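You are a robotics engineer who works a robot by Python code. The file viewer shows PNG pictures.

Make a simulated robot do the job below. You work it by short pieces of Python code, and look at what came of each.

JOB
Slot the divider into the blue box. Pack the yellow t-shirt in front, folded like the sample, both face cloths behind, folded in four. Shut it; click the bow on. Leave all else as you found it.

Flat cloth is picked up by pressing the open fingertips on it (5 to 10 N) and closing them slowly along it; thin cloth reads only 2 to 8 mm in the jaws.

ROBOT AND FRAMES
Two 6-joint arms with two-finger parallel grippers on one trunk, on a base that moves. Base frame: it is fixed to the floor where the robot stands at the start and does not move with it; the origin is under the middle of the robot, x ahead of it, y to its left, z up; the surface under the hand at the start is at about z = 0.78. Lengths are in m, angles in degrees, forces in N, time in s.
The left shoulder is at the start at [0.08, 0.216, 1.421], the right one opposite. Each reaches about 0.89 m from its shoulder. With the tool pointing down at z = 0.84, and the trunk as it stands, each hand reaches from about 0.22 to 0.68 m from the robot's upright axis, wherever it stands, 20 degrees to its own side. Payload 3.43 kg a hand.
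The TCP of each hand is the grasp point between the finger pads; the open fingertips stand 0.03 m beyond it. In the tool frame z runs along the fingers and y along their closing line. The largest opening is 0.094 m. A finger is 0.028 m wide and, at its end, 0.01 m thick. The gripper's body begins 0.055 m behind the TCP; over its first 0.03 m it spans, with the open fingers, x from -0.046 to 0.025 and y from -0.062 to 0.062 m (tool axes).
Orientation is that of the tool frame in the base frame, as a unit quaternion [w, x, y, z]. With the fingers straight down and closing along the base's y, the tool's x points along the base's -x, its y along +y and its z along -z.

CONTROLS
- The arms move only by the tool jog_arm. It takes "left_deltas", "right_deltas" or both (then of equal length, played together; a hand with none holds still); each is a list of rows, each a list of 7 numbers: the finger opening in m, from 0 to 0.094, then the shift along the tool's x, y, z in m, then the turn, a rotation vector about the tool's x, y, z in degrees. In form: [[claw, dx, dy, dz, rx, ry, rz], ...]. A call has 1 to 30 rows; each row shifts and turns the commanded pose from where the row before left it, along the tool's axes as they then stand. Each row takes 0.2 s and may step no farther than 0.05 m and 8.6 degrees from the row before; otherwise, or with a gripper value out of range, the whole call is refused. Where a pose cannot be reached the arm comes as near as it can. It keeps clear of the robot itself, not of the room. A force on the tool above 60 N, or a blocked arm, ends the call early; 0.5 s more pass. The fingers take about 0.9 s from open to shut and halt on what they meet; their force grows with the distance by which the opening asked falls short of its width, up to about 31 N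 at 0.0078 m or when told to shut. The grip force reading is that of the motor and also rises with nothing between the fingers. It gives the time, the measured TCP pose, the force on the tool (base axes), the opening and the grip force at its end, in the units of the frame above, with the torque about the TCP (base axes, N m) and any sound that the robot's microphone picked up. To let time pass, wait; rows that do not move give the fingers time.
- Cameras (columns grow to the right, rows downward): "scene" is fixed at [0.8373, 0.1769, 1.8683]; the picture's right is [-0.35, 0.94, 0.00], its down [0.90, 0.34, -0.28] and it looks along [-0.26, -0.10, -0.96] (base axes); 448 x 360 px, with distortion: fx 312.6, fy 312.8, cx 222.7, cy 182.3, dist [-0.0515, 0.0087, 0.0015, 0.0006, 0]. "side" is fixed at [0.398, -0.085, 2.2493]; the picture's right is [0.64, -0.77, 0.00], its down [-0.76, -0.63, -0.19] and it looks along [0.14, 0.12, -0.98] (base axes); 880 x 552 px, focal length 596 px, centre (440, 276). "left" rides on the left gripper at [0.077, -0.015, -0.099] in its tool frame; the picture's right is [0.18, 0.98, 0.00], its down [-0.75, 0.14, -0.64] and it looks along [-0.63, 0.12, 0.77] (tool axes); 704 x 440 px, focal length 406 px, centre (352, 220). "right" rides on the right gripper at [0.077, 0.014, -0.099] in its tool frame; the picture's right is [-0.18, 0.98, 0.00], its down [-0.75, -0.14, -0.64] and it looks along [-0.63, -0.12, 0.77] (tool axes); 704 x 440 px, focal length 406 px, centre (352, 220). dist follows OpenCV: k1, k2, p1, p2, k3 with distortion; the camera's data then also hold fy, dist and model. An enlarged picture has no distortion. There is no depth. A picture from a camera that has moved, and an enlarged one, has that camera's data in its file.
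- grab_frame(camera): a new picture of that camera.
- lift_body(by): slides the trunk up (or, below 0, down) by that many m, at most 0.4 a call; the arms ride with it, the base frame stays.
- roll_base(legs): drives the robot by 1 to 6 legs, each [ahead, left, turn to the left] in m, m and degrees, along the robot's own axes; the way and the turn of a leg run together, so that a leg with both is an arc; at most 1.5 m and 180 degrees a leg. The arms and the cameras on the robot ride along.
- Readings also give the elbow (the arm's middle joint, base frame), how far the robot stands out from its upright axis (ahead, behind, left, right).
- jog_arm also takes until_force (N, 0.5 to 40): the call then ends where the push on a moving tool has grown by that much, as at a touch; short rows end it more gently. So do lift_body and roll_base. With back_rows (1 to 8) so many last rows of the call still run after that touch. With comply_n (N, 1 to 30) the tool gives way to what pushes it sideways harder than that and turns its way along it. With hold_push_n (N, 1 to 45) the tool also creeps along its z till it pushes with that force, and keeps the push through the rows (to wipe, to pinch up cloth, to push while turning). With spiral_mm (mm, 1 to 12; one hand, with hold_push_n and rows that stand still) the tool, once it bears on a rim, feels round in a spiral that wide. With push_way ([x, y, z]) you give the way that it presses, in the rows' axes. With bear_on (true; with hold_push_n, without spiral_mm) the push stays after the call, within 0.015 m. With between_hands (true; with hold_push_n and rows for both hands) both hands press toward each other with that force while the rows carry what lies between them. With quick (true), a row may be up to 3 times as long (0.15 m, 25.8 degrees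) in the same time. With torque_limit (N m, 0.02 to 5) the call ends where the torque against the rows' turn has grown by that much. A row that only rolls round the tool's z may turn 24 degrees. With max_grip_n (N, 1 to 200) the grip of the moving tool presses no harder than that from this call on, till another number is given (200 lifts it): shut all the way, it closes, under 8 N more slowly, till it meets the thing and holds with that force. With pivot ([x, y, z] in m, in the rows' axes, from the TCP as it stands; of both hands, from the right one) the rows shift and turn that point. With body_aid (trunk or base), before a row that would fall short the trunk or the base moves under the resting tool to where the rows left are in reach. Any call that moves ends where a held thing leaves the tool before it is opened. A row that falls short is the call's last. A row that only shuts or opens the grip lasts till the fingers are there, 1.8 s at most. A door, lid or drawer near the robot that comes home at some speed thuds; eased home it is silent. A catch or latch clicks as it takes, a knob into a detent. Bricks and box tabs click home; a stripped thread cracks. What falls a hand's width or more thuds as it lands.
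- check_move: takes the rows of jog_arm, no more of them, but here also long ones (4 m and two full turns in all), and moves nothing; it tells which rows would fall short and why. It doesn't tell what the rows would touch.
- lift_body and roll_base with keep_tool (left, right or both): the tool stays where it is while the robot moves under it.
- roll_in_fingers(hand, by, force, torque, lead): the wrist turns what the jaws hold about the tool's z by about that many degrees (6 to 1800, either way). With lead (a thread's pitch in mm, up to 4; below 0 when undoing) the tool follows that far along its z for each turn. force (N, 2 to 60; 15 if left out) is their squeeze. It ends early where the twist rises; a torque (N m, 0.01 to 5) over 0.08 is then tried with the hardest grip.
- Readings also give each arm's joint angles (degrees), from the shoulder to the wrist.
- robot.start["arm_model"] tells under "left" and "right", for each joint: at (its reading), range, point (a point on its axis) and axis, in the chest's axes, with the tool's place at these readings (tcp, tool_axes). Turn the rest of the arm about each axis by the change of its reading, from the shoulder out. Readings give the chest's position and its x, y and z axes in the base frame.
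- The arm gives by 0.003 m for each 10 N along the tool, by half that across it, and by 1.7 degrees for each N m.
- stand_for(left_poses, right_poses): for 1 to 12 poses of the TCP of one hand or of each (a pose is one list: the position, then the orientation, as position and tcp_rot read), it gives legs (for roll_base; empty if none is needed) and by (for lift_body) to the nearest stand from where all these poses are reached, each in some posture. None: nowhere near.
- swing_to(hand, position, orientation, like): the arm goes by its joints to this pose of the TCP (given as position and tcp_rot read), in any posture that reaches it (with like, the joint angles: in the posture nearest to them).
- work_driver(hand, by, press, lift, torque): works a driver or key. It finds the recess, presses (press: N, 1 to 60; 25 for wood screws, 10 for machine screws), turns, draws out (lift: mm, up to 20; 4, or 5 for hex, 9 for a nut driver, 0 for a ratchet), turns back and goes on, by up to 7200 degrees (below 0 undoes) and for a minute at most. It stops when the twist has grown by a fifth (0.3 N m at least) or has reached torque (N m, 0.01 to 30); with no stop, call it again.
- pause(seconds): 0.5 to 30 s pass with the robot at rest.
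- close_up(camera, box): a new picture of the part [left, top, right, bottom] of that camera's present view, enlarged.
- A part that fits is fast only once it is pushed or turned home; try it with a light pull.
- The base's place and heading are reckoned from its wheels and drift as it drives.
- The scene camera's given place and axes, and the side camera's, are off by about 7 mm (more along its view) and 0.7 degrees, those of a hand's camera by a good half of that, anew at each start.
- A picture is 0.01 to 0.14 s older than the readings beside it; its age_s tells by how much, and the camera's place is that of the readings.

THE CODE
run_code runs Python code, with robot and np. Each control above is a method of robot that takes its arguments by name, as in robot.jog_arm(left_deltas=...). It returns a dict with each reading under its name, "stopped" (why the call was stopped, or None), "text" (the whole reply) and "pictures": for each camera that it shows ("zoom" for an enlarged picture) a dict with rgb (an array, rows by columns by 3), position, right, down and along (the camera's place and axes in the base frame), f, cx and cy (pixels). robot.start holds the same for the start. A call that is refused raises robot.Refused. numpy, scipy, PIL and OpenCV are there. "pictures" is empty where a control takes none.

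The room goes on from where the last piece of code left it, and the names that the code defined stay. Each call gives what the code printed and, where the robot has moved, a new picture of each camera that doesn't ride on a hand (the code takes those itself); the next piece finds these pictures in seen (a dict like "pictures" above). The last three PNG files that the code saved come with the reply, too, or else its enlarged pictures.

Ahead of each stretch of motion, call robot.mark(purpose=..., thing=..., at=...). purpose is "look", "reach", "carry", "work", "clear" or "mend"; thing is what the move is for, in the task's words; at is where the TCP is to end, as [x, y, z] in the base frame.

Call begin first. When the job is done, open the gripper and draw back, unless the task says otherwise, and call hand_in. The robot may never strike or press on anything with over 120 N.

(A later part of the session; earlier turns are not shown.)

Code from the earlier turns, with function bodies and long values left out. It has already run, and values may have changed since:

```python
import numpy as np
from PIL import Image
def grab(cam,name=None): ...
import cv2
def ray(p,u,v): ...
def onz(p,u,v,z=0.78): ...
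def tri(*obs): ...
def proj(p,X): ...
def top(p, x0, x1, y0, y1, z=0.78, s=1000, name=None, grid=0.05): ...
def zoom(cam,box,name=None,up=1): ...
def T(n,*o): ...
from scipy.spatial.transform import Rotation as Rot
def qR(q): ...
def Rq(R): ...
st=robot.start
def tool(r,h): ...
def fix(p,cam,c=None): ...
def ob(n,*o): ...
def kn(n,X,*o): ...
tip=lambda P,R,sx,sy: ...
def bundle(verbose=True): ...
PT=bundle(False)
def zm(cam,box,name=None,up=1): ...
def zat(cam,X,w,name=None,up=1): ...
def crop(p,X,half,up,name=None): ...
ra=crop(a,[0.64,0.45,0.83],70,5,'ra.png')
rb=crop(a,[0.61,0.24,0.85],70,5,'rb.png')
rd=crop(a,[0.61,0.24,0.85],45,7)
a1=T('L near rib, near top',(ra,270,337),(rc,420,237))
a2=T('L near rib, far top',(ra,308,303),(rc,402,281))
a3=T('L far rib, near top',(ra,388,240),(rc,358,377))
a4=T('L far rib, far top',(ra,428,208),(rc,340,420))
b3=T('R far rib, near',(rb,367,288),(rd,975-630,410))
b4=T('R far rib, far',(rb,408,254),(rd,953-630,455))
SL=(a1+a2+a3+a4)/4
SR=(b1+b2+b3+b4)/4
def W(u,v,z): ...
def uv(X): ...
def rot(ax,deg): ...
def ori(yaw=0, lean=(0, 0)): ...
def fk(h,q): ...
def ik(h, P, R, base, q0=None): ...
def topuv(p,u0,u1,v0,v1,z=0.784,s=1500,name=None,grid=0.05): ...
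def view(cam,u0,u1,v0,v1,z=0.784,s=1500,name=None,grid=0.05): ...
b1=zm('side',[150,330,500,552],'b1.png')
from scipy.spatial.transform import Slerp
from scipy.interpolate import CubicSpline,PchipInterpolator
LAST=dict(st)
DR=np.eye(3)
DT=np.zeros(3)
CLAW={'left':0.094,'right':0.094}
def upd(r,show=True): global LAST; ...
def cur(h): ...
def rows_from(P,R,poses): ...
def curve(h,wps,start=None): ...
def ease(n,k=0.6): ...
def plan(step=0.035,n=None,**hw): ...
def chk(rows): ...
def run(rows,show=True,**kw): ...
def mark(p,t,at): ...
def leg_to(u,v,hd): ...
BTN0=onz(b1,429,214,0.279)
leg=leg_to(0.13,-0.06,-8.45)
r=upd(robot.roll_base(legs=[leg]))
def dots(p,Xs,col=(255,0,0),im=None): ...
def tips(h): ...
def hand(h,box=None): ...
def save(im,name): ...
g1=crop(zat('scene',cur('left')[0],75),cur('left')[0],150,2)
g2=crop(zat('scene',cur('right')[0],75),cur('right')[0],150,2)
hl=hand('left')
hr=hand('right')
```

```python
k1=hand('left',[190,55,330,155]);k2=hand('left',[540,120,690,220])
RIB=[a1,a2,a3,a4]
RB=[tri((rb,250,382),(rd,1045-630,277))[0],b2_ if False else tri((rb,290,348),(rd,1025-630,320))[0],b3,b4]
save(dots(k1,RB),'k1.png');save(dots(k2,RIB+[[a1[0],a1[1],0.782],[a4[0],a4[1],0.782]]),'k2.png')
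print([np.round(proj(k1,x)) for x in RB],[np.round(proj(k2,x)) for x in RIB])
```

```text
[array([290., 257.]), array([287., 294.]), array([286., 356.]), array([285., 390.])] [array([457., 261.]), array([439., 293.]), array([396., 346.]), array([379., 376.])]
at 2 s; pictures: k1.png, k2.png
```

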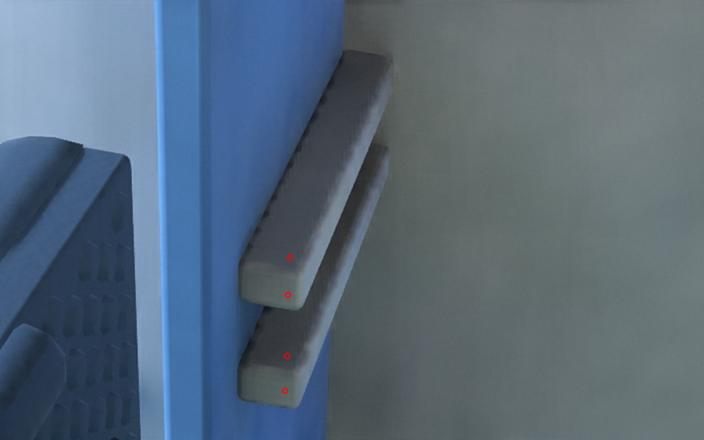

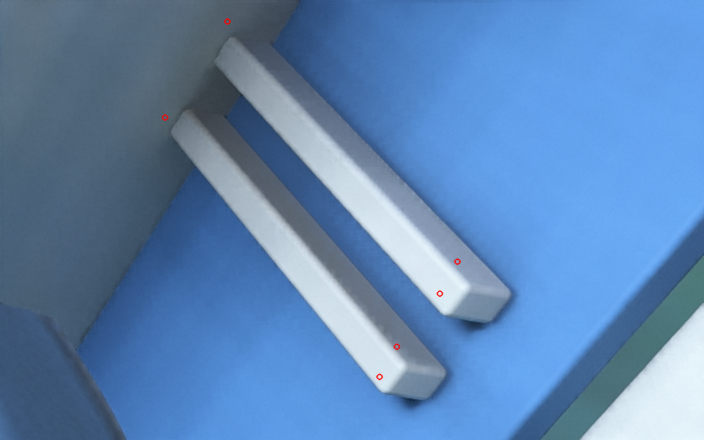

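```python
for p,px,X in ((k1,[(303,268),(300,309),(299,370),(297,408)],RB),(k2,[(470,285),(447,317),(407,362),(386,395)],RIB)):
    print(np.mean([uv(onz(p,*q,0.8463))-uv(x) for q,x in zip(px,X)],0))
DT=W(-0.0016,-0.0013,0)
DIV=uv(np.mean([PT[n] for n in ('dtnl','dtnr','dtfl','dtfr')],0));print(DIV)
Rd=ori(0.3)
rows=plan(left=[(W(0.53,0.15,0.94),None,0.07),(W(DIV[0],DIV[1]+0.04,0.925),Rd,0.04),(W(DIV[0],DIV[1],0.895),Rd,0.04)],step=0.04)
chk(rows)
mark('reach','divider',W(DIV[0],DIV[1],0.853))
run(rows)
hl=hand('left');save(dots(hl,[PT[n] for n in ('dtnl','dtnr','dtfl','dtfr','dbfl','dbfr')]+tips('left')),'l.png')
```

```text
[ 0.0016  0.0014 -0.0001]
[0.0026 0.003  0.0001]
[ 0.5094 -0.1569  0.8514]
every row is in reach
t 6.0 stopped None chest [0.1209, -0.0807, 1.421]
  left [ 0.5073 -0.1558  0.8951] F [2.1, 0.9, 0.4] T [0.08, 0.24, 0.04] gap 0.0389 g 0.0 q [-46.1, 11.8, 0.0, 89.6, -0.1, -101.5, 46.2]
  right [ 0.6792 -0.4108  0.9539] F [0.7, -0.4, -0.6] T [-0.01, 0.23, -0.04] gap 0.094 g 0.0 q [15.8, 22.6, 0.0, 84.6, 0.1, -107.2, -15.8]
at 6 s; pictures: scene, side, l.png
```

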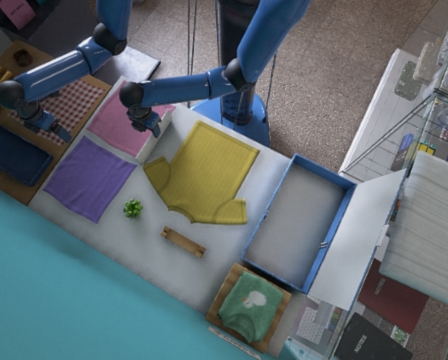

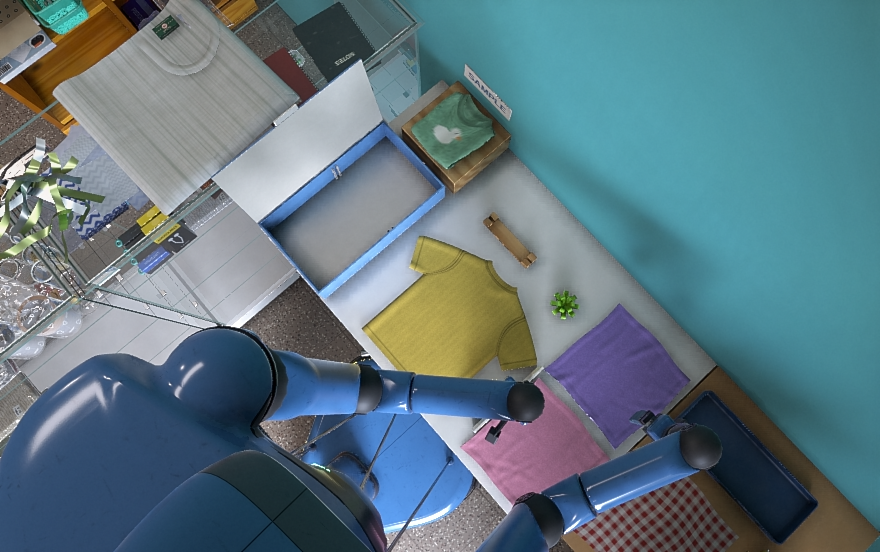

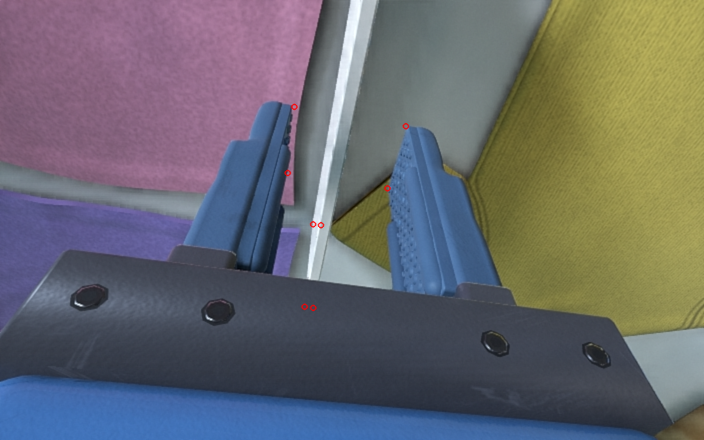

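```python
def hold(h,c,n=1): return [[c,0,0,0,0,0,0]]*n
run(plan(left=[(W(DIV[0],DIV[1],0.843),Rd,0.025)],step=0.02))
run({'left':hold('left',0.0,2)})
GP,GR=cur('left')
```

```text
t 7.0 stopped None chest [0.1211, -0.0811, 1.421]
  left [ 0.5102 -0.1573  0.8427] F [2.3, -0.6, 0.5] T [0.13, 0.24, 0.2] gap 0.0248 g 0.0 q [-45.9, 12.1, 0.0, 79.8, 0.0, -91.7, 46.0]
  right [ 0.6794 -0.4111  0.9538] F [0.7, -0.4, -0.7] T [-0.01, 0.23, -0.05] gap 0.094 g 0.0 q [15.8, 22.6, 0.0, 84.6, 0.1, -107.2, -15.8]
t 8.4 stopped None chest [0.121, -0.081, 1.421]
  left [ 0.5102 -0.1571  0.8433] F [2.3, -0.2, 0.2] T [0.14, 0.3, 0.05] gap 0.0094 g 31.3 q [-45.9, 12.1, 0.0, 79.9, 0.0, -91.8, 46.0]
  right [ 0.6793 -0.411   0.9538] F [0.6, -0.4, -0.7] T [-0.01, 0.22, -0.05] gap 0.094 g 0.1 q [15.8, 22.6, 0.0, 84.6, 0.1, -107.2, -15.8]
at 8 s; pictures: scene, side
```

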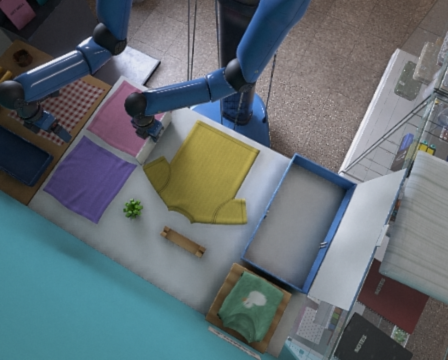

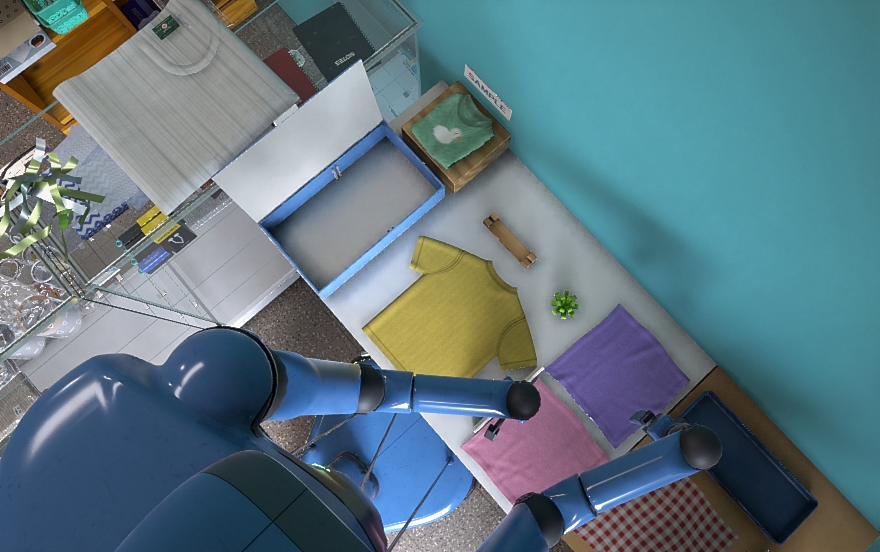

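```python
r=robot.grab_frame(camera='left');print(r['text'][:700])
hl=hand('left');save(hl['rgb'],'l.png')
k=hand('left',[240,20,460,160]);save(k['rgb'],'k.png')
```

```text
taken
at 8 s; pictures: l.png, k.png
```

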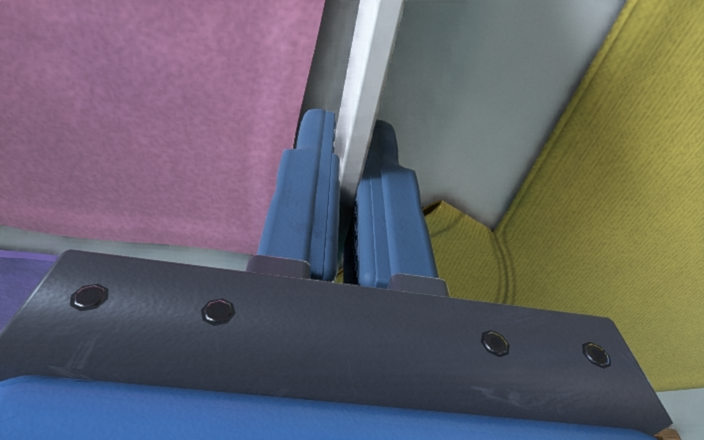

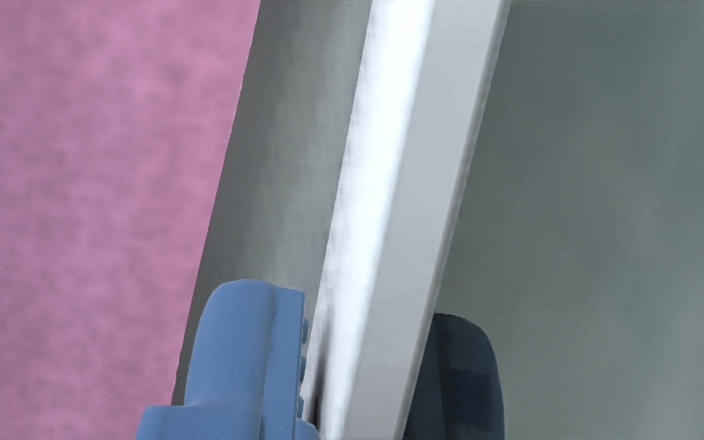

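```python
SC=uv((SL+SR)/2);Rs=ori(90)
rows=plan(left=[(W(0.5102,-0.1571,0.875),Rd),(W(0.515,-0.09,0.945),ori(12)),(W(0.555,0.28,0.955),ori(80)),(W(SC[0],SC[1]-0.015,0.945),Rs),(W(SC[0],SC[1]+0.0008,0.932),Rs)],step=0.035)
chk(rows);print(len(rows['left']))
mark('carry','divider',W(SC[0],SC[1],0.846))
run(rows)
def divpts():
    P,R=cur('left');return [P+R@GR.T@(X-GP) for X in [PT[n] for n in ('dtnl','dtnr','dtfl','dtfr')]+[PT[n]-[0,0,0.071] for n in ('dtnl','dtnr','dtfl','dtfr')]]
def slotviews():
    out=[]
    for cam,w,half,up in (('side',147,100,3),('scene',75,75,4)):
        for X in (SR+[0,0,0.03],SL+[0,0,0.03]):
            out.append(crop(zat(cam,X,w),X,half,up))
    return out
sv=slotviews();D=divpts()
save(np.hstack([dots(p,D) for p in sv[:2]]),'k1.png');save(np.hstack([dots(p,D) for p in sv[2:]]),'k2.png');save(hand('left')['rgb'],'l.png')
```

```text
every row is in reach
20
t 13.0 stopped None chest [0.121, -0.081, 1.421]
  left [0.5677 0.436  0.9328] F [3.2, 1.3, -0.5] T [-0.2, 0.4, 0.08] gap 0.0094 g 31.5 q [38.3, 17.0, 0.0, 89.1, -0.1, -106.1, 51.4]
  right [ 0.6793 -0.411   0.9538] F [0.7, -0.5, -0.6] T [0.01, 0.22, -0.07] gap 0.094 g 0.1 q [15.8, 22.6, 0.0, 84.6, 0.1, -107.2, -15.8]
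at 13 s; pictures: scene, side, k1.png, k2.png, l.png
```

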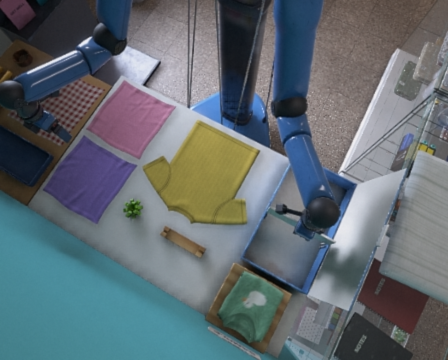

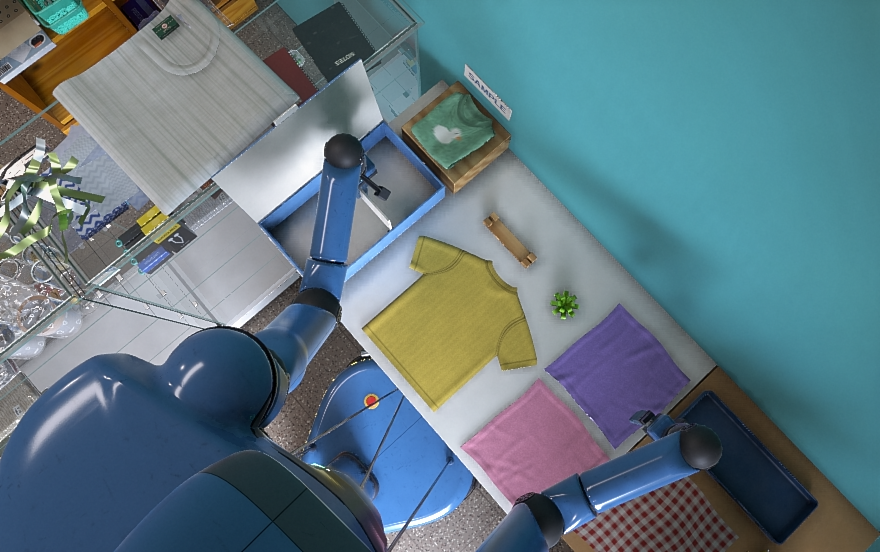

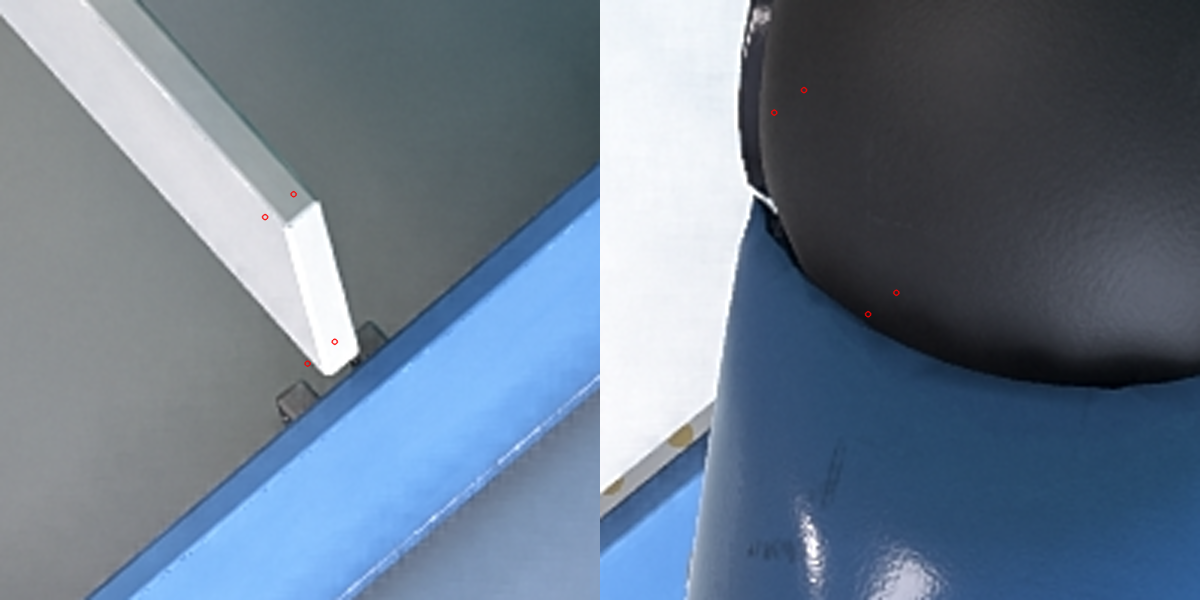

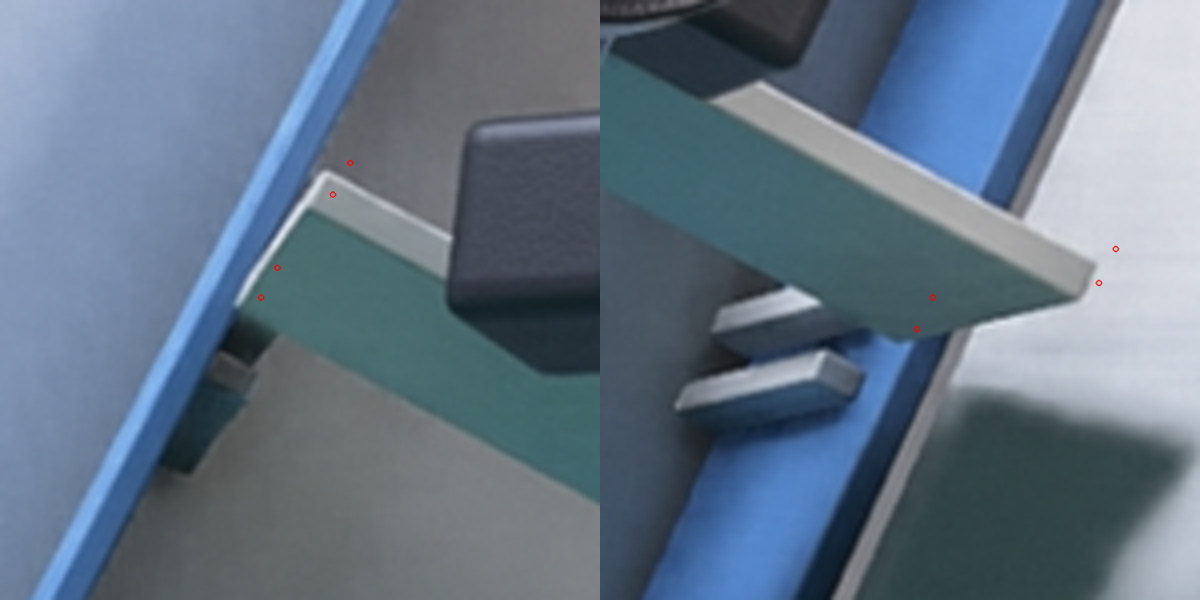

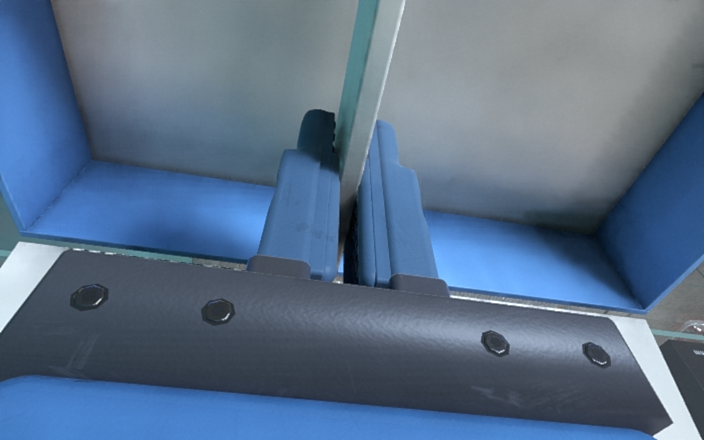

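```python
tn=tri((sv[0],284,227),(sv[2],324,169));tf=tri((sv[0],320,200),(sv[2],306,208));bf=tri((sv[0],359,353),(sv[2],236,310))
for x in (tn,tf,bf): print(uv(x[0]),x[1])
zt=(tn[0][2]+tf[0][2])/2
print('left top',uv(onz(sv[3],499,264,zt)),uv(onz(sv[3],480,300,zt)),'bot far',uv(onz(sv[3],300,343,zt-0.071)),'R bot near',uv(onz(sv[0],326,378,zt-0.071)))
print('pred',[uv(d) for d in D])
print('ribs R',[uv(x) for x in RB]);print('ribs L',[uv(x) for x in RIB])
print(Rot.from_matrix(cur('left')[1]@Rs.T).as_rotvec(degrees=True),Rot.from_matrix(GR@Rd.T).as_rotvec(degrees=True))
```

```text
[0.5663 0.3246 0.9381] [np.float64(0.0002874283881924938), np.float64(0.00028742838819249253)]
[0.572  0.3246 0.9377] [np.float64(5.07651166512791e-07), np.float64(5.07651166440682e-07)]
[0.5713 0.3246 0.8645] [np.float64(5.288798926944212e-05), np.float64(5.288798926928531e-05)]
left top [0.5674 0.5436 0.9379] [0.5727 0.5432 0.9379] bot far [0.5721 0.5432 0.8669] R bot near [0.5655 0.3243 0.8669]
pred [array([0.5648, 0.3267, 0.9409]), array([0.5695, 0.3266, 0.9408]), array([0.5655, 0.5438, 0.9409]), array([0.5703, 0.5436, 0.941 ]), array([0.5646, 0.3268, 0.8699]), array([0.5693, 0.3267, 0.8698]), array([0.5652, 0.5438, 0.8699]), array([0.57  , 0.5436, 0.87  ])]
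ribs R [array([0.5608, 0.3319, 0.8463]), array([0.5649, 0.3319, 0.8469]), array([0.573 , 0.3318, 0.8459]), array([0.5772, 0.3317, 0.8464])]
ribs L [array([0.5608, 0.5395, 0.8452]), array([0.5649, 0.5393, 0.8463]), array([0.5733, 0.5392, 0.8461]), array([0.5774, 0.5389, 0.8472])]
[ 0.1616 -0.0119 -0.3101] [-0.2368 -0.0981 -0.1111]
at 13 s; pictures: none, as the robot has not moved
```

```python
def prof(p,u,v0,v1,z,du=0.003):
    vs=np.arange(v0,v1,0.0002);acc=0
    for d in np.linspace(-du,du,7):
        q=proj(p,np.array([W(u+d,v,z) for v in vs])).astype(np.float32)
        acc=acc+cv2.remap(p['rgb'].astype(np.float32),q[None,:,0],q[None,:,1],cv2.INTER_LINEAR)[0]
    acc/=7;g=np.linalg.norm(np.gradient(acc,axis=0),axis=1)
    pk=[i for i in range(1,len(g)-1) if g[i]>g[i-1] and g[i]>=g[i+1] and g[i]>2.5]
    return [(round(vs[i],4),round(float(g[i]),1)) for i in pk]
for u in (0.545,0.59): print('R scene',u,prof(sv[2],u,0.312,0.332,0.861),'\nR side',prof(sv[0],u,0.312,0.332,0.861))
for u in (0.545,0.59): print('L scene',u,prof(sv[3],u,0.538,0.556,0.861))
print('L side',prof(ra,0.585,0.538,0.556,0.861))
```

```text
R scene 0.545 [(np.float64(0.3174), 2.9), (np.float64(0.3184), 24.3), (np.float64(0.3198), 5.2), (np.float64(0.321), 22.6), (np.float64(0.322), 2.7), (np.float64(0.3242), 11.1), (np.float64(0.325), 8.1), (np.float64(0.3264), 7.1), (np.float64(0.3274), 3.1)] 
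R side [(np.float64(0.3194), 5.7), (np.float64(0.3202), 37.1), (np.float64(0.321), 3.4), (np.float64(0.3236), 27.7), (np.float64(0.3242), 27.8)]
R scene 0.59 [(np.float64(0.3184), 21.5), (np.float64(0.3208), 28.6), (np.float64(0.3246), 18.9), (np.float64(0.33), 16.1), (np.float64(0.331), 2.7)] 
R side [(np.float64(0.3202), 31.9), (np.float64(0.3238), 26.0), (np.float64(0.3244), 25.0), (np.float64(0.325), 4.5)]
L scene 0.545 [(np.float64(0.5452), 3.7), (np.float64(0.5462), 22.5), (np.float64(0.548), 2.6), (np.float64(0.5494), 8.3), (np.float64(0.5504), 22.2), (np.float64(0.5514), 5.8), (np.float64(0.5526), 33.7)]
L scene 0.59 [(np.float64(0.5382), 4.0), (np.float64(0.5388), 3.6), (np.float64(0.5458), 26.1), (np.float64(0.5492), 6.6), (np.float64(0.5502), 41.3), (np.float64(0.5512), 3.3), (np.float64(0.5526), 28.9), (np.float64(0.5536), 3.0)]
L side [(np.float64(0.5442), 6.4), (np.float64(0.545), 26.0), (np.float64(0.5462), 11.9), (np.float64(0.547), 13.0), (np.float64(0.5478), 11.5), (np.float64(0.5486), 18.1), (np.float64(0.5492), 22.1), (np.float64(0.5498), 10.9), (np.float64(0.5504), 16.6), (np.float64(0.5514), 15.8)]
at 13 s; pictures: none, as the robot has not moved
```

```python
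def rel(h,dP=(0,0,0),dR=np.eye(3),n=1,claw=None):
    P,R=cur(h);rv=Rot.from_matrix(dR).as_rotvec();c=CLAW[h] if claw is None else claw
    return rows_from(P,R,[(P+W(*dP)*(i+1)/n,Rot.from_rotvec(rv*(i+1)/n).as_matrix()@R,CLAW[h]+(c-CLAW[h])*(i+1)/n) for i in range(n)])
rows=rel('left',(0.0,0.001,-0.002),rot([0,0,1],0.28))+rel('left',(0,0,-0.088),n=11)
mark('work','divider',W(SC[0],SC[1],0.846))
r=run({'left':rows},until_force=7)
sv=slotviews()
save(np.hstack([p['rgb'] for p in sv[:2]]),'k1.png');save(np.hstack([p['rgb'] for p in sv[2:]]),'k2.png')
```

```text
t 17.4 stopped stopped in row 12 (left hand): the force on the tool changed by as much as was asked; the commanded pose now lies on the row's line, as far along as the tool got chest [0.1211, -0.0807, 1.4209]
  left [0.5683 0.4374 0.8483] F [2.3, -3.0, 2.4] T [0.45, 0.33, 0.08] gap 0.0094 g 31.4 q [38.4, 16.7, 0.0, 74.3, 0.0, -91.0, 51.7]
  right [ 0.6794 -0.4108  0.9538] F [0.8, -0.4, -0.5] T [-0.04, 0.26, -0.08] gap 0.094 g 0.0 q [15.8, 22.6, 0.0, 84.6, 0.1, -107.3, -15.8]
at 17 s; pictures: scene, side, k1.png, k2.png
```

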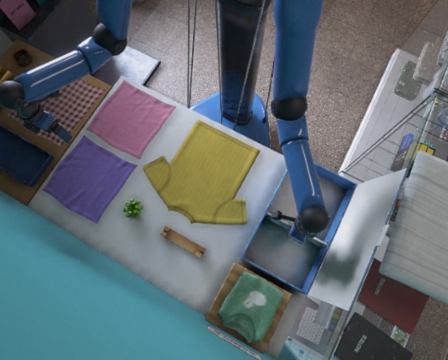

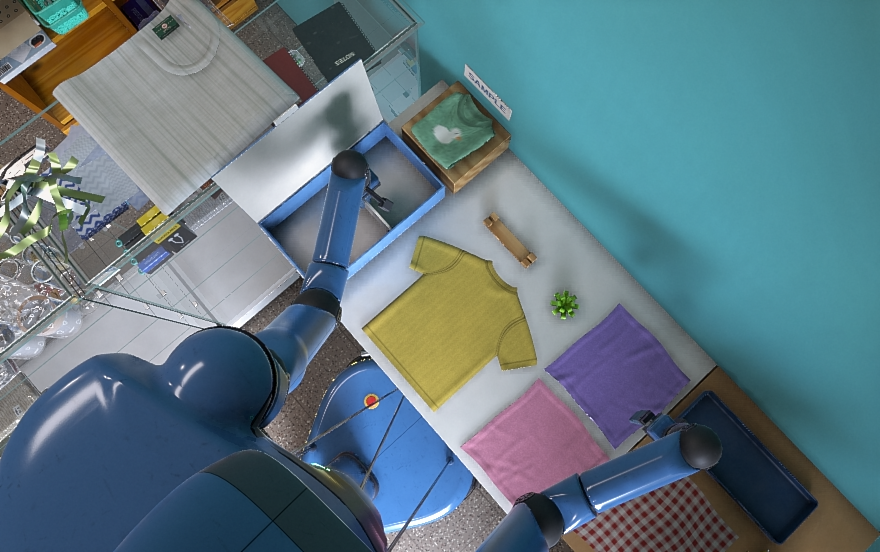

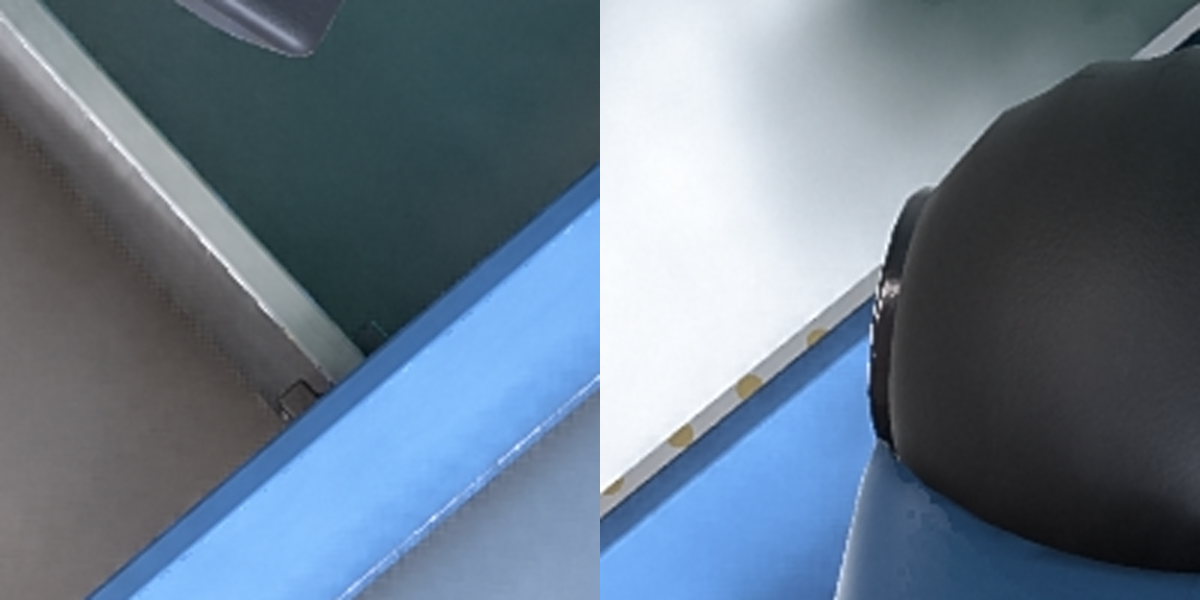

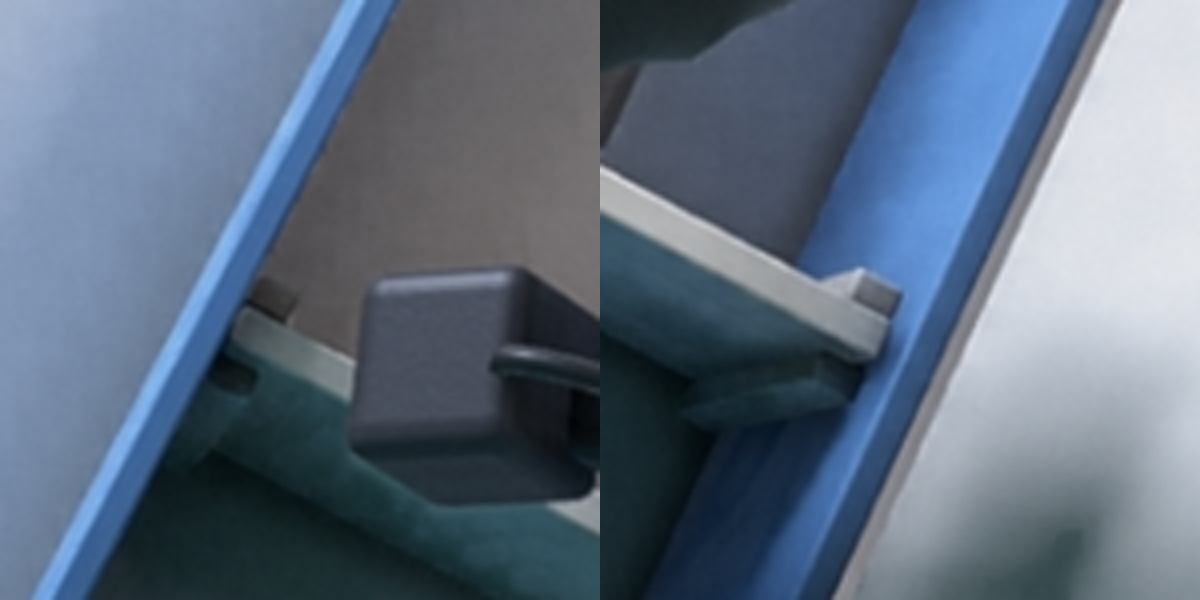

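```python
mark('clear','divider',W(0.569,0.436,0.92))
run({'left':hold('left',0.032,2)},show=False)
rows=plan(left=[(W(0.5683,0.437,0.90),Rs),(W(0.54,0.39,0.935),ori(75)),(W(0.40,0.20,0.93),ori(0))],
          right=[(W(0.66,-0.3,0.955),None,0.07),(W(0.60,0.0,0.94),ori(0),0.032)],step=0.035)
chk(rows)
mark('reach','yellow t-shirt',W(0.38,0.185,0.812))
run(rows)
leg=leg_to(0.135,0.069,-8.45);print(leg)
upd(robot.roll_base(legs=[leg],keep_tool='left'))
upd(robot.lift_body(by=-0.05))
```

```text
every row is in reach
t 22.2 stopped None chest [0.1212, -0.0809, 1.421]
  left [0.4007 0.1987 0.9303] F [1.2, 1.4, 0.1] T [-0.03, 0.23, 0.07] gap 0.0317 g 0.1 q [13.5, -24.7, 0.0, 132.0, -0.1, -107.2, -13.5]
  right [0.6005 0.0003 0.9395] F [-0.5, -1.4, 0.5] T [0.3, -0.14, 0.09] gap 0.0331 g 0.0 q [-35.5, 20.9, 0.0, 84.6, -0.1, -105.4, 35.8]
[0.005435669357708514, 0.126808026952072, -0.14999999999999858]
t 25.2 stopped None chest [0.1444, 0.045, 1.421]
  left [0.4001 0.2002 0.9294] F [3.0, 1.1, -0.1] T [-0.07, 0.58, -0.07] gap 0.0317 g 0.1 q [-23.3, -23.8, 0.0, 131.3, -0.1, -107.4, 23.4]
  right [0.6053 0.1266 0.9397] F [-0.4, -0.6, -0.6] T [0.21, -0.08, 0.06] gap 0.0331 g 0.1 q [-35.5, 20.8, 0.0, 84.7, 0.0, -105.4, 35.8]
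t 26.4 stopped None chest [0.1445, 0.0445, 1.3713]
  left [0.4005 0.2002 0.88  ] F [3.7, -1.4, 1.9] T [0.18, 0.48, 0.06] gap 0.0317 g 0.0 q [-23.2, -23.8, 0.0, 131.3, -0.1, -107.5, 23.3]
  right [0.6057 0.1264 0.8905] F [0.9, 0.0, -0.4] T [-0.07, 0.12, 0.03] gap 0.0331 g 0.0 q [-35.5, 20.9, 0.0, 84.7, 0.0, -105.4, 35.8]
at 26 s; pictures: scene, side
```

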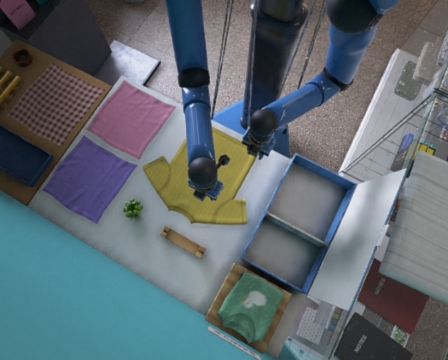

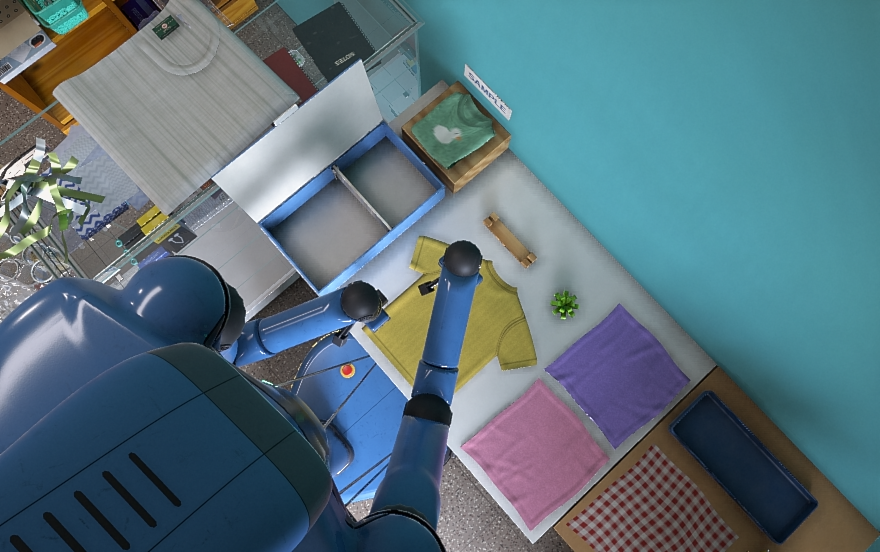

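```python
SHP=[W(*p,0.785) for p in [(0.359,0.2035),(0.359,-0.066),(0.565,0.2035),(0.547,0.24),(0.618,0.2855),(0.714,0.115),(0.714,0.023),(0.565,-0.066),(0.547,-0.103),(0.619,-0.147)]]
hl=hand('left');hr=hand('right')
save(dots(hl,SHP+list(PT.values())),'l.png');save(dots(hr,SHP+list(PT.values())),'r.png')
def base():
    x,y,h=LAST['robot x, y, heading'];c=DR@np.array(LAST['chest position'])+DT;return (c[0],c[1],h+np.degrees(np.arctan2(DR[1,0],DR[0,0])),c[2])
def segd(a,b,c,d):
    t=np.linspace(0,1,25)[:,None];A=a+(b-a)*t;B=c+(d-c)*t
    return np.linalg.norm(A[:,None]-B[None],axis=2).min()
def both(pl,Rl,pr,Rr_):
    ql,el,A=ik('left',W(*pl),Rl,base(),LAST['left_joint angles']);qr,er,B=ik('right',W(*pr),Rr_,base(),LAST['right_joint angles'])
    sa=[(A[1],A[3]),(A[3],A[5]),(A[5],W(*pl)-Rl[:,2]*0.07)];sb=[(B[1],B[3]),(B[3],B[5]),(B[5],W(*pr)-Rr_[:,2]*0.07)]
    print(np.round(ql),round(el,1),np.round(qr),round(er,1),'gap %.3f'%min(segd(*x,*y) for x in sa for y in sb))
both((0.378,0.18,0.812),ori(0),(0.605,0.253,0.812),ori(0))
both((0.378,0.145,0.85),ori(0),(0.605,0.145,0.89),ori(0,(0,10)))
both((0.378,0.11,0.822),ori(0,(0,15)),(0.605,0.058,0.822),ori(0,(0,20)))
both((0.378,0.11,0.822),ori(0,(0,0)),(0.605,0.058,0.822),ori(0,(0,20)))
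```

```text
[-31. -26.   0. 121.   0. -94.  31.] 0.0 [-46.  39.   0.  40.   0. -79.  46.] 0.0 gap 0.129
[ -40.  -23.    0.  125.    0. -102.   39.] 0.0 [ -34.   19.    0.   87.    8. -100.   36.] 0.0 gap 0.156
[ -54.  -13.    0.  111.   -9. -110.   51.] 0.0 [-20.   9.   0.  87.  19. -89.  20.] 0.0 gap 0.141
[-46. -19.   0. 118.   0. -98.  46.] 0.0 [-20.   9.   0.  87.  19. -89.  20.] 0.0 gap 0.191
at 26 s; pictures: l.png, r.png
```

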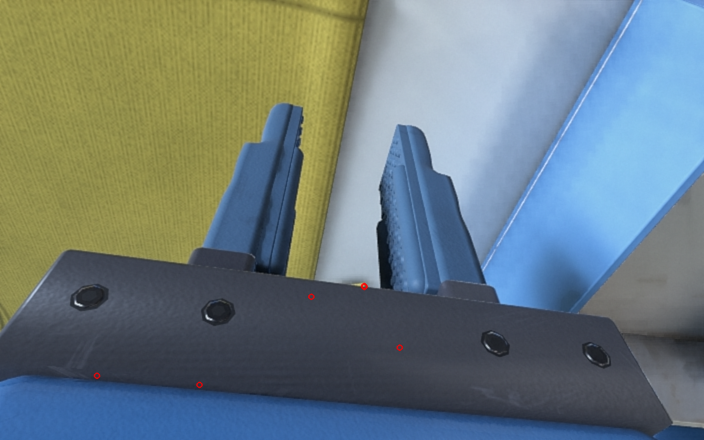

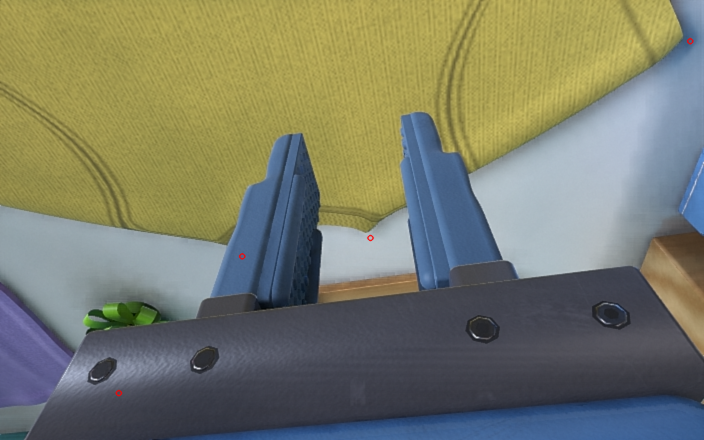

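```python
print(uv(onz(hr,367,232,0.785)),'vs .714 .115',uv(onz(hr,683,37,0.785)),'vs .618 .2855')
print(uv(onz(hl,368,0,0.785)),uv(onz(hl,316,280,0.785)),'edge .2035; hem stitch .3735',uv(onz(hl,360,20,0.785)),'box wall .3206',uv(onz(hl,636,0,0.78)),uv(onz(hl,484,288,0.78)))
print('tips in left cam',[np.round(proj(hl,x)) for x in tips('left')],'right',[np.round(proj(hr,x)) for x in tips('right')])
```

```text
[0.7087 0.1138 0.785 ] vs .714 .115 [0.6156 0.2818 0.785 ] vs .618 .2855
[0.3638 0.2036 0.785 ] [0.5464 0.2049 0.785 ] edge .2035; hem stitch .3735 [0.3722 0.2018 0.785 ] box wall .3206 [0.3428 0.3201 0.78  ] [0.5378 0.33   0.78  ]
tips in left cam [array([395., 124.]), array([304., 108.]), array([378., 186.]), array([296., 174.])] right [array([399., 116.]), array([304., 133.]), array([407., 181.]), array([322., 194.])]
at 26 s; pictures: none, as the robot has not moved
```

```python
DT=DT+W(0.0015,0.0005,0)
rows=plan(left=[(W(0.380,0.187,0.85),ori(0),0.031),(W(0.377,0.185,0.822),ori(0),0.031)],right=[(W(0.603,0.235,0.86),ori(0),0.034),(W(0.603,0.249,0.822),ori(0),0.034)],step=0.025)
chk(rows)
mark('reach','yellow t-shirt',W(0.377,0.185,0.812))
run(rows)
r=run({'left':hold('left',0.031,5),'right':hold('right',0.034,5)},hold_push_n=8);print(r['text'][:600])
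def hv(name='h.png'):
    a=hand('left');b=hand('right');save(np.hstack([a['rgb'],b['rgb']]),name);return a,b
hv();
```

```text
every row is in reach
t 28.2 stopped None chest [0.1448, 0.0447, 1.3713]
  left [0.3762 0.1848 0.8213] F [3.1, 0.5, 1.1] T [-0.13, 0.4, 0.09] gap 0.0317 g 0.1 q [-30.9, -27.4, 0.0, 123.0, -0.1, -95.6, 31.0]
  right [0.6025 0.2489 0.8213] F [0.2, -0.6, -0.2] T [0.13, 0.05, 0.07] gap 0.0331 g 0.0 q [-46.2, 36.7, 0.0, 46.1, -0.2, -83.0, 46.0]
t 29.6 stopped None chest [0.1436, 0.0444, 1.3714]
  left [0.3763 0.1844 0.8127] F [2.2, 2.0, 6.4] T [-0.16, 0.24, 0.1] gap 0.0313 g 0.0 q [-30.7, -27.3, 0.0, 121.3, 0.0, -93.9, 30.8]
  right [0.6029 0.2493 0.8123] F [-0.5, -0.9, 6.1] T [0.07, 0.15, 0.0] gap 0.0331 g 0.1 q [-46.1, 37.6, 0.0, 42.7, -0.1, -80.3, 46.0]
time: 29.6
left_position: [0.3995, 0.1279, 0.8127]
left_tcp_rot: [0.001, 0.073, 0.997, 0.0]
left_contact_force: [2.2, 2.0, 6.4]
left_mean force: [2.29, 1.09, 2.25]
left_torque: [-0.16, 0.24, 0.1]
left_finger_gap: 0.0313
left_gripper_force: 0.0
left_joint angles: [-30.7, -27.3, 0.0, 121.3, 0.0, -93.9, 30.8]
left_elbow: [0.152, 0.33, 1.033]
right_position: [0.6332, 0.1588, 0.8123]
right_tcp_rot: [0.002, 0.073, 0.997, 0.0]
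right_contact_force: [-0.5, -0.9, 6.1]
right_mean force: [0.38, -1.04, 3.39]
right_torque: [0.07, 0.15, 0.0]
right_finger_gap: 0.0331
right_gripper_force: 0.1
right_joint angle
at 30 s; pictures: scene, side, h.png
```

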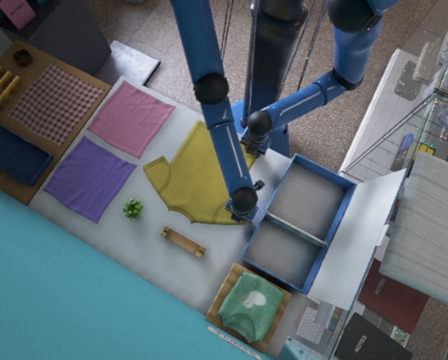

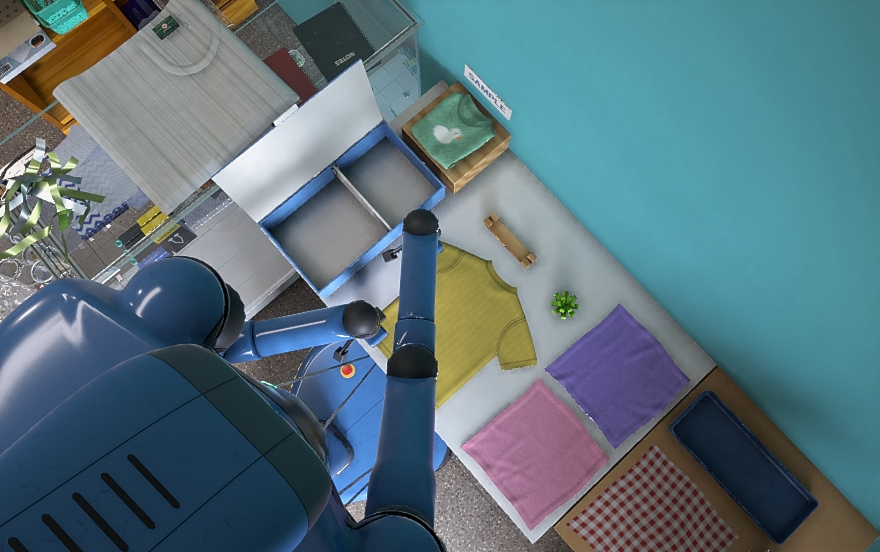

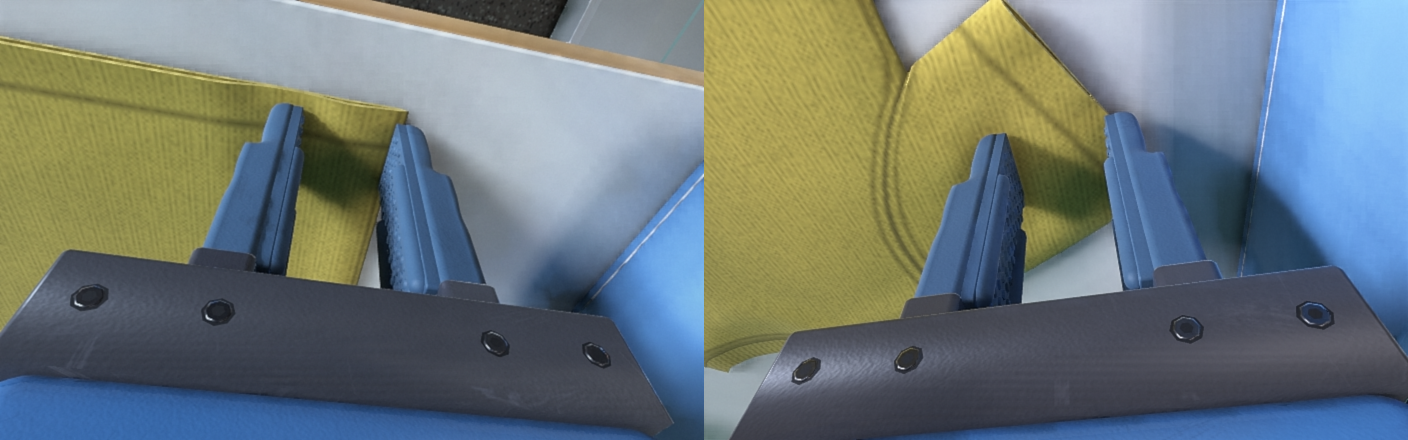

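```python
def closing(c0,step=0.004):
    cs=list(np.arange(c0-step,0.0105,-step))+[0,0]
    return [[float(c),0,0,0,0,0,0] for c in cs]
a=closing(0.031);b=closing(0.034,0.0045);print(len(a),len(b))
n=max(len(a),len(b));a+=[a[-1]]*(n-len(a));b+=[b[-1]]*(n-len(b))
mark('work','yellow t-shirt',W(0.377,0.185,0.812))
r=run({'left':a,'right':b},hold_push_n=8)
hv();
k1=hand('left',[220,40,480,200]);k2=hand('right',[220,40,480,200]);save(np.hstack([k1['rgb'],k2['rgb']]),'k.png')
```

```text
7 7
t 37.2 stopped None chest [0.1433, 0.0443, 1.3714]
  left [0.3765 0.1838 0.8126] F [2.8, 1.6, 10.4] T [0.09, 0.39, -0.01] gap 0.004 g 31.1 q [-30.7, -27.2, 0.0, 121.2, 0.1, -93.9, 30.9]
  right [0.6032 0.2498 0.8122] F [0.6, 0.3, 7.9] T [0.02, 0.08, -0.03] gap 0.0043 g 9.6 q [-46.1, 37.6, 0.0, 42.6, -0.2, -80.0, 46.0]
at 37 s; pictures: scene, side, h.png, k.png
```

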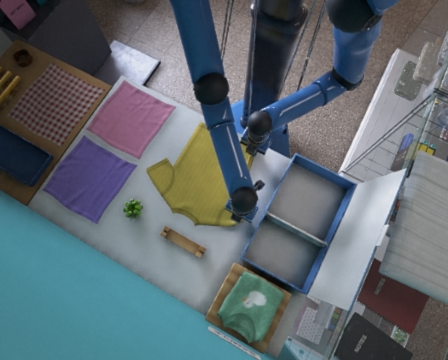

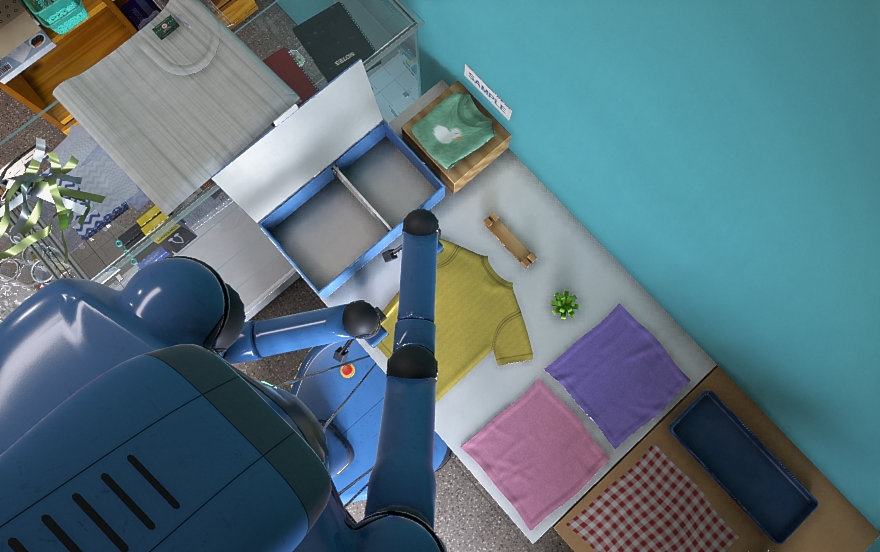

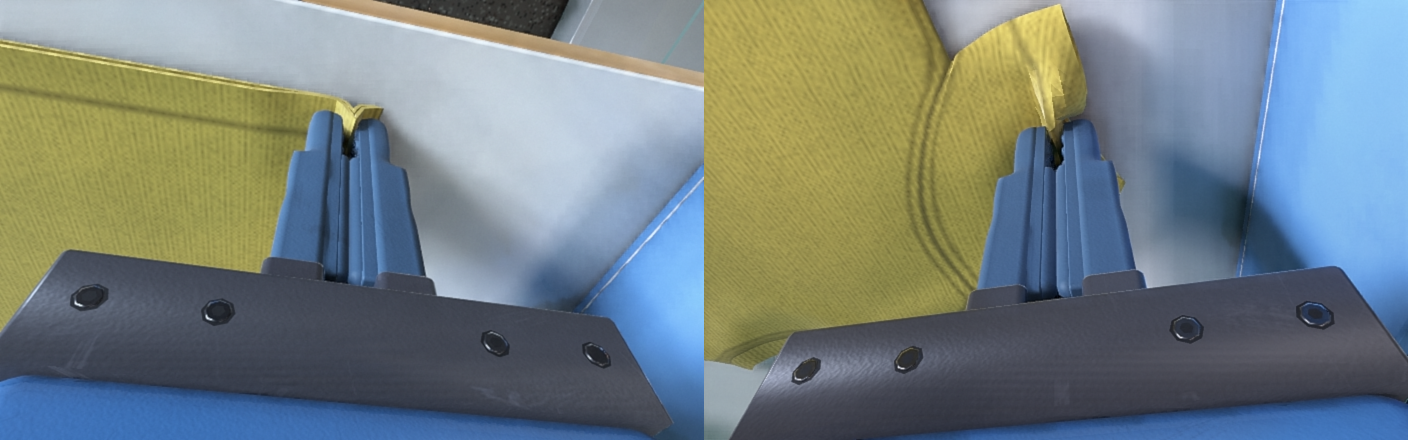

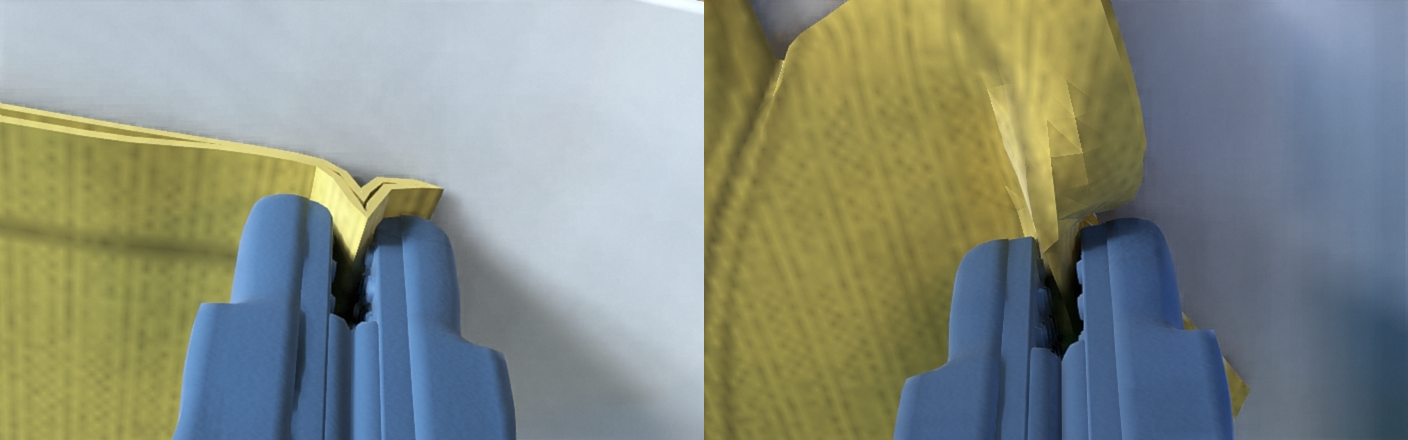

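```python
a=view('side',0.3,0.8,-0.2,0.35,s=1300);b=view('scene',0.3,0.8,-0.2,0.35,s=1300);save(np.hstack([a,b]),'v.png')
```

```text
at 37 s; pictures: v.png
```

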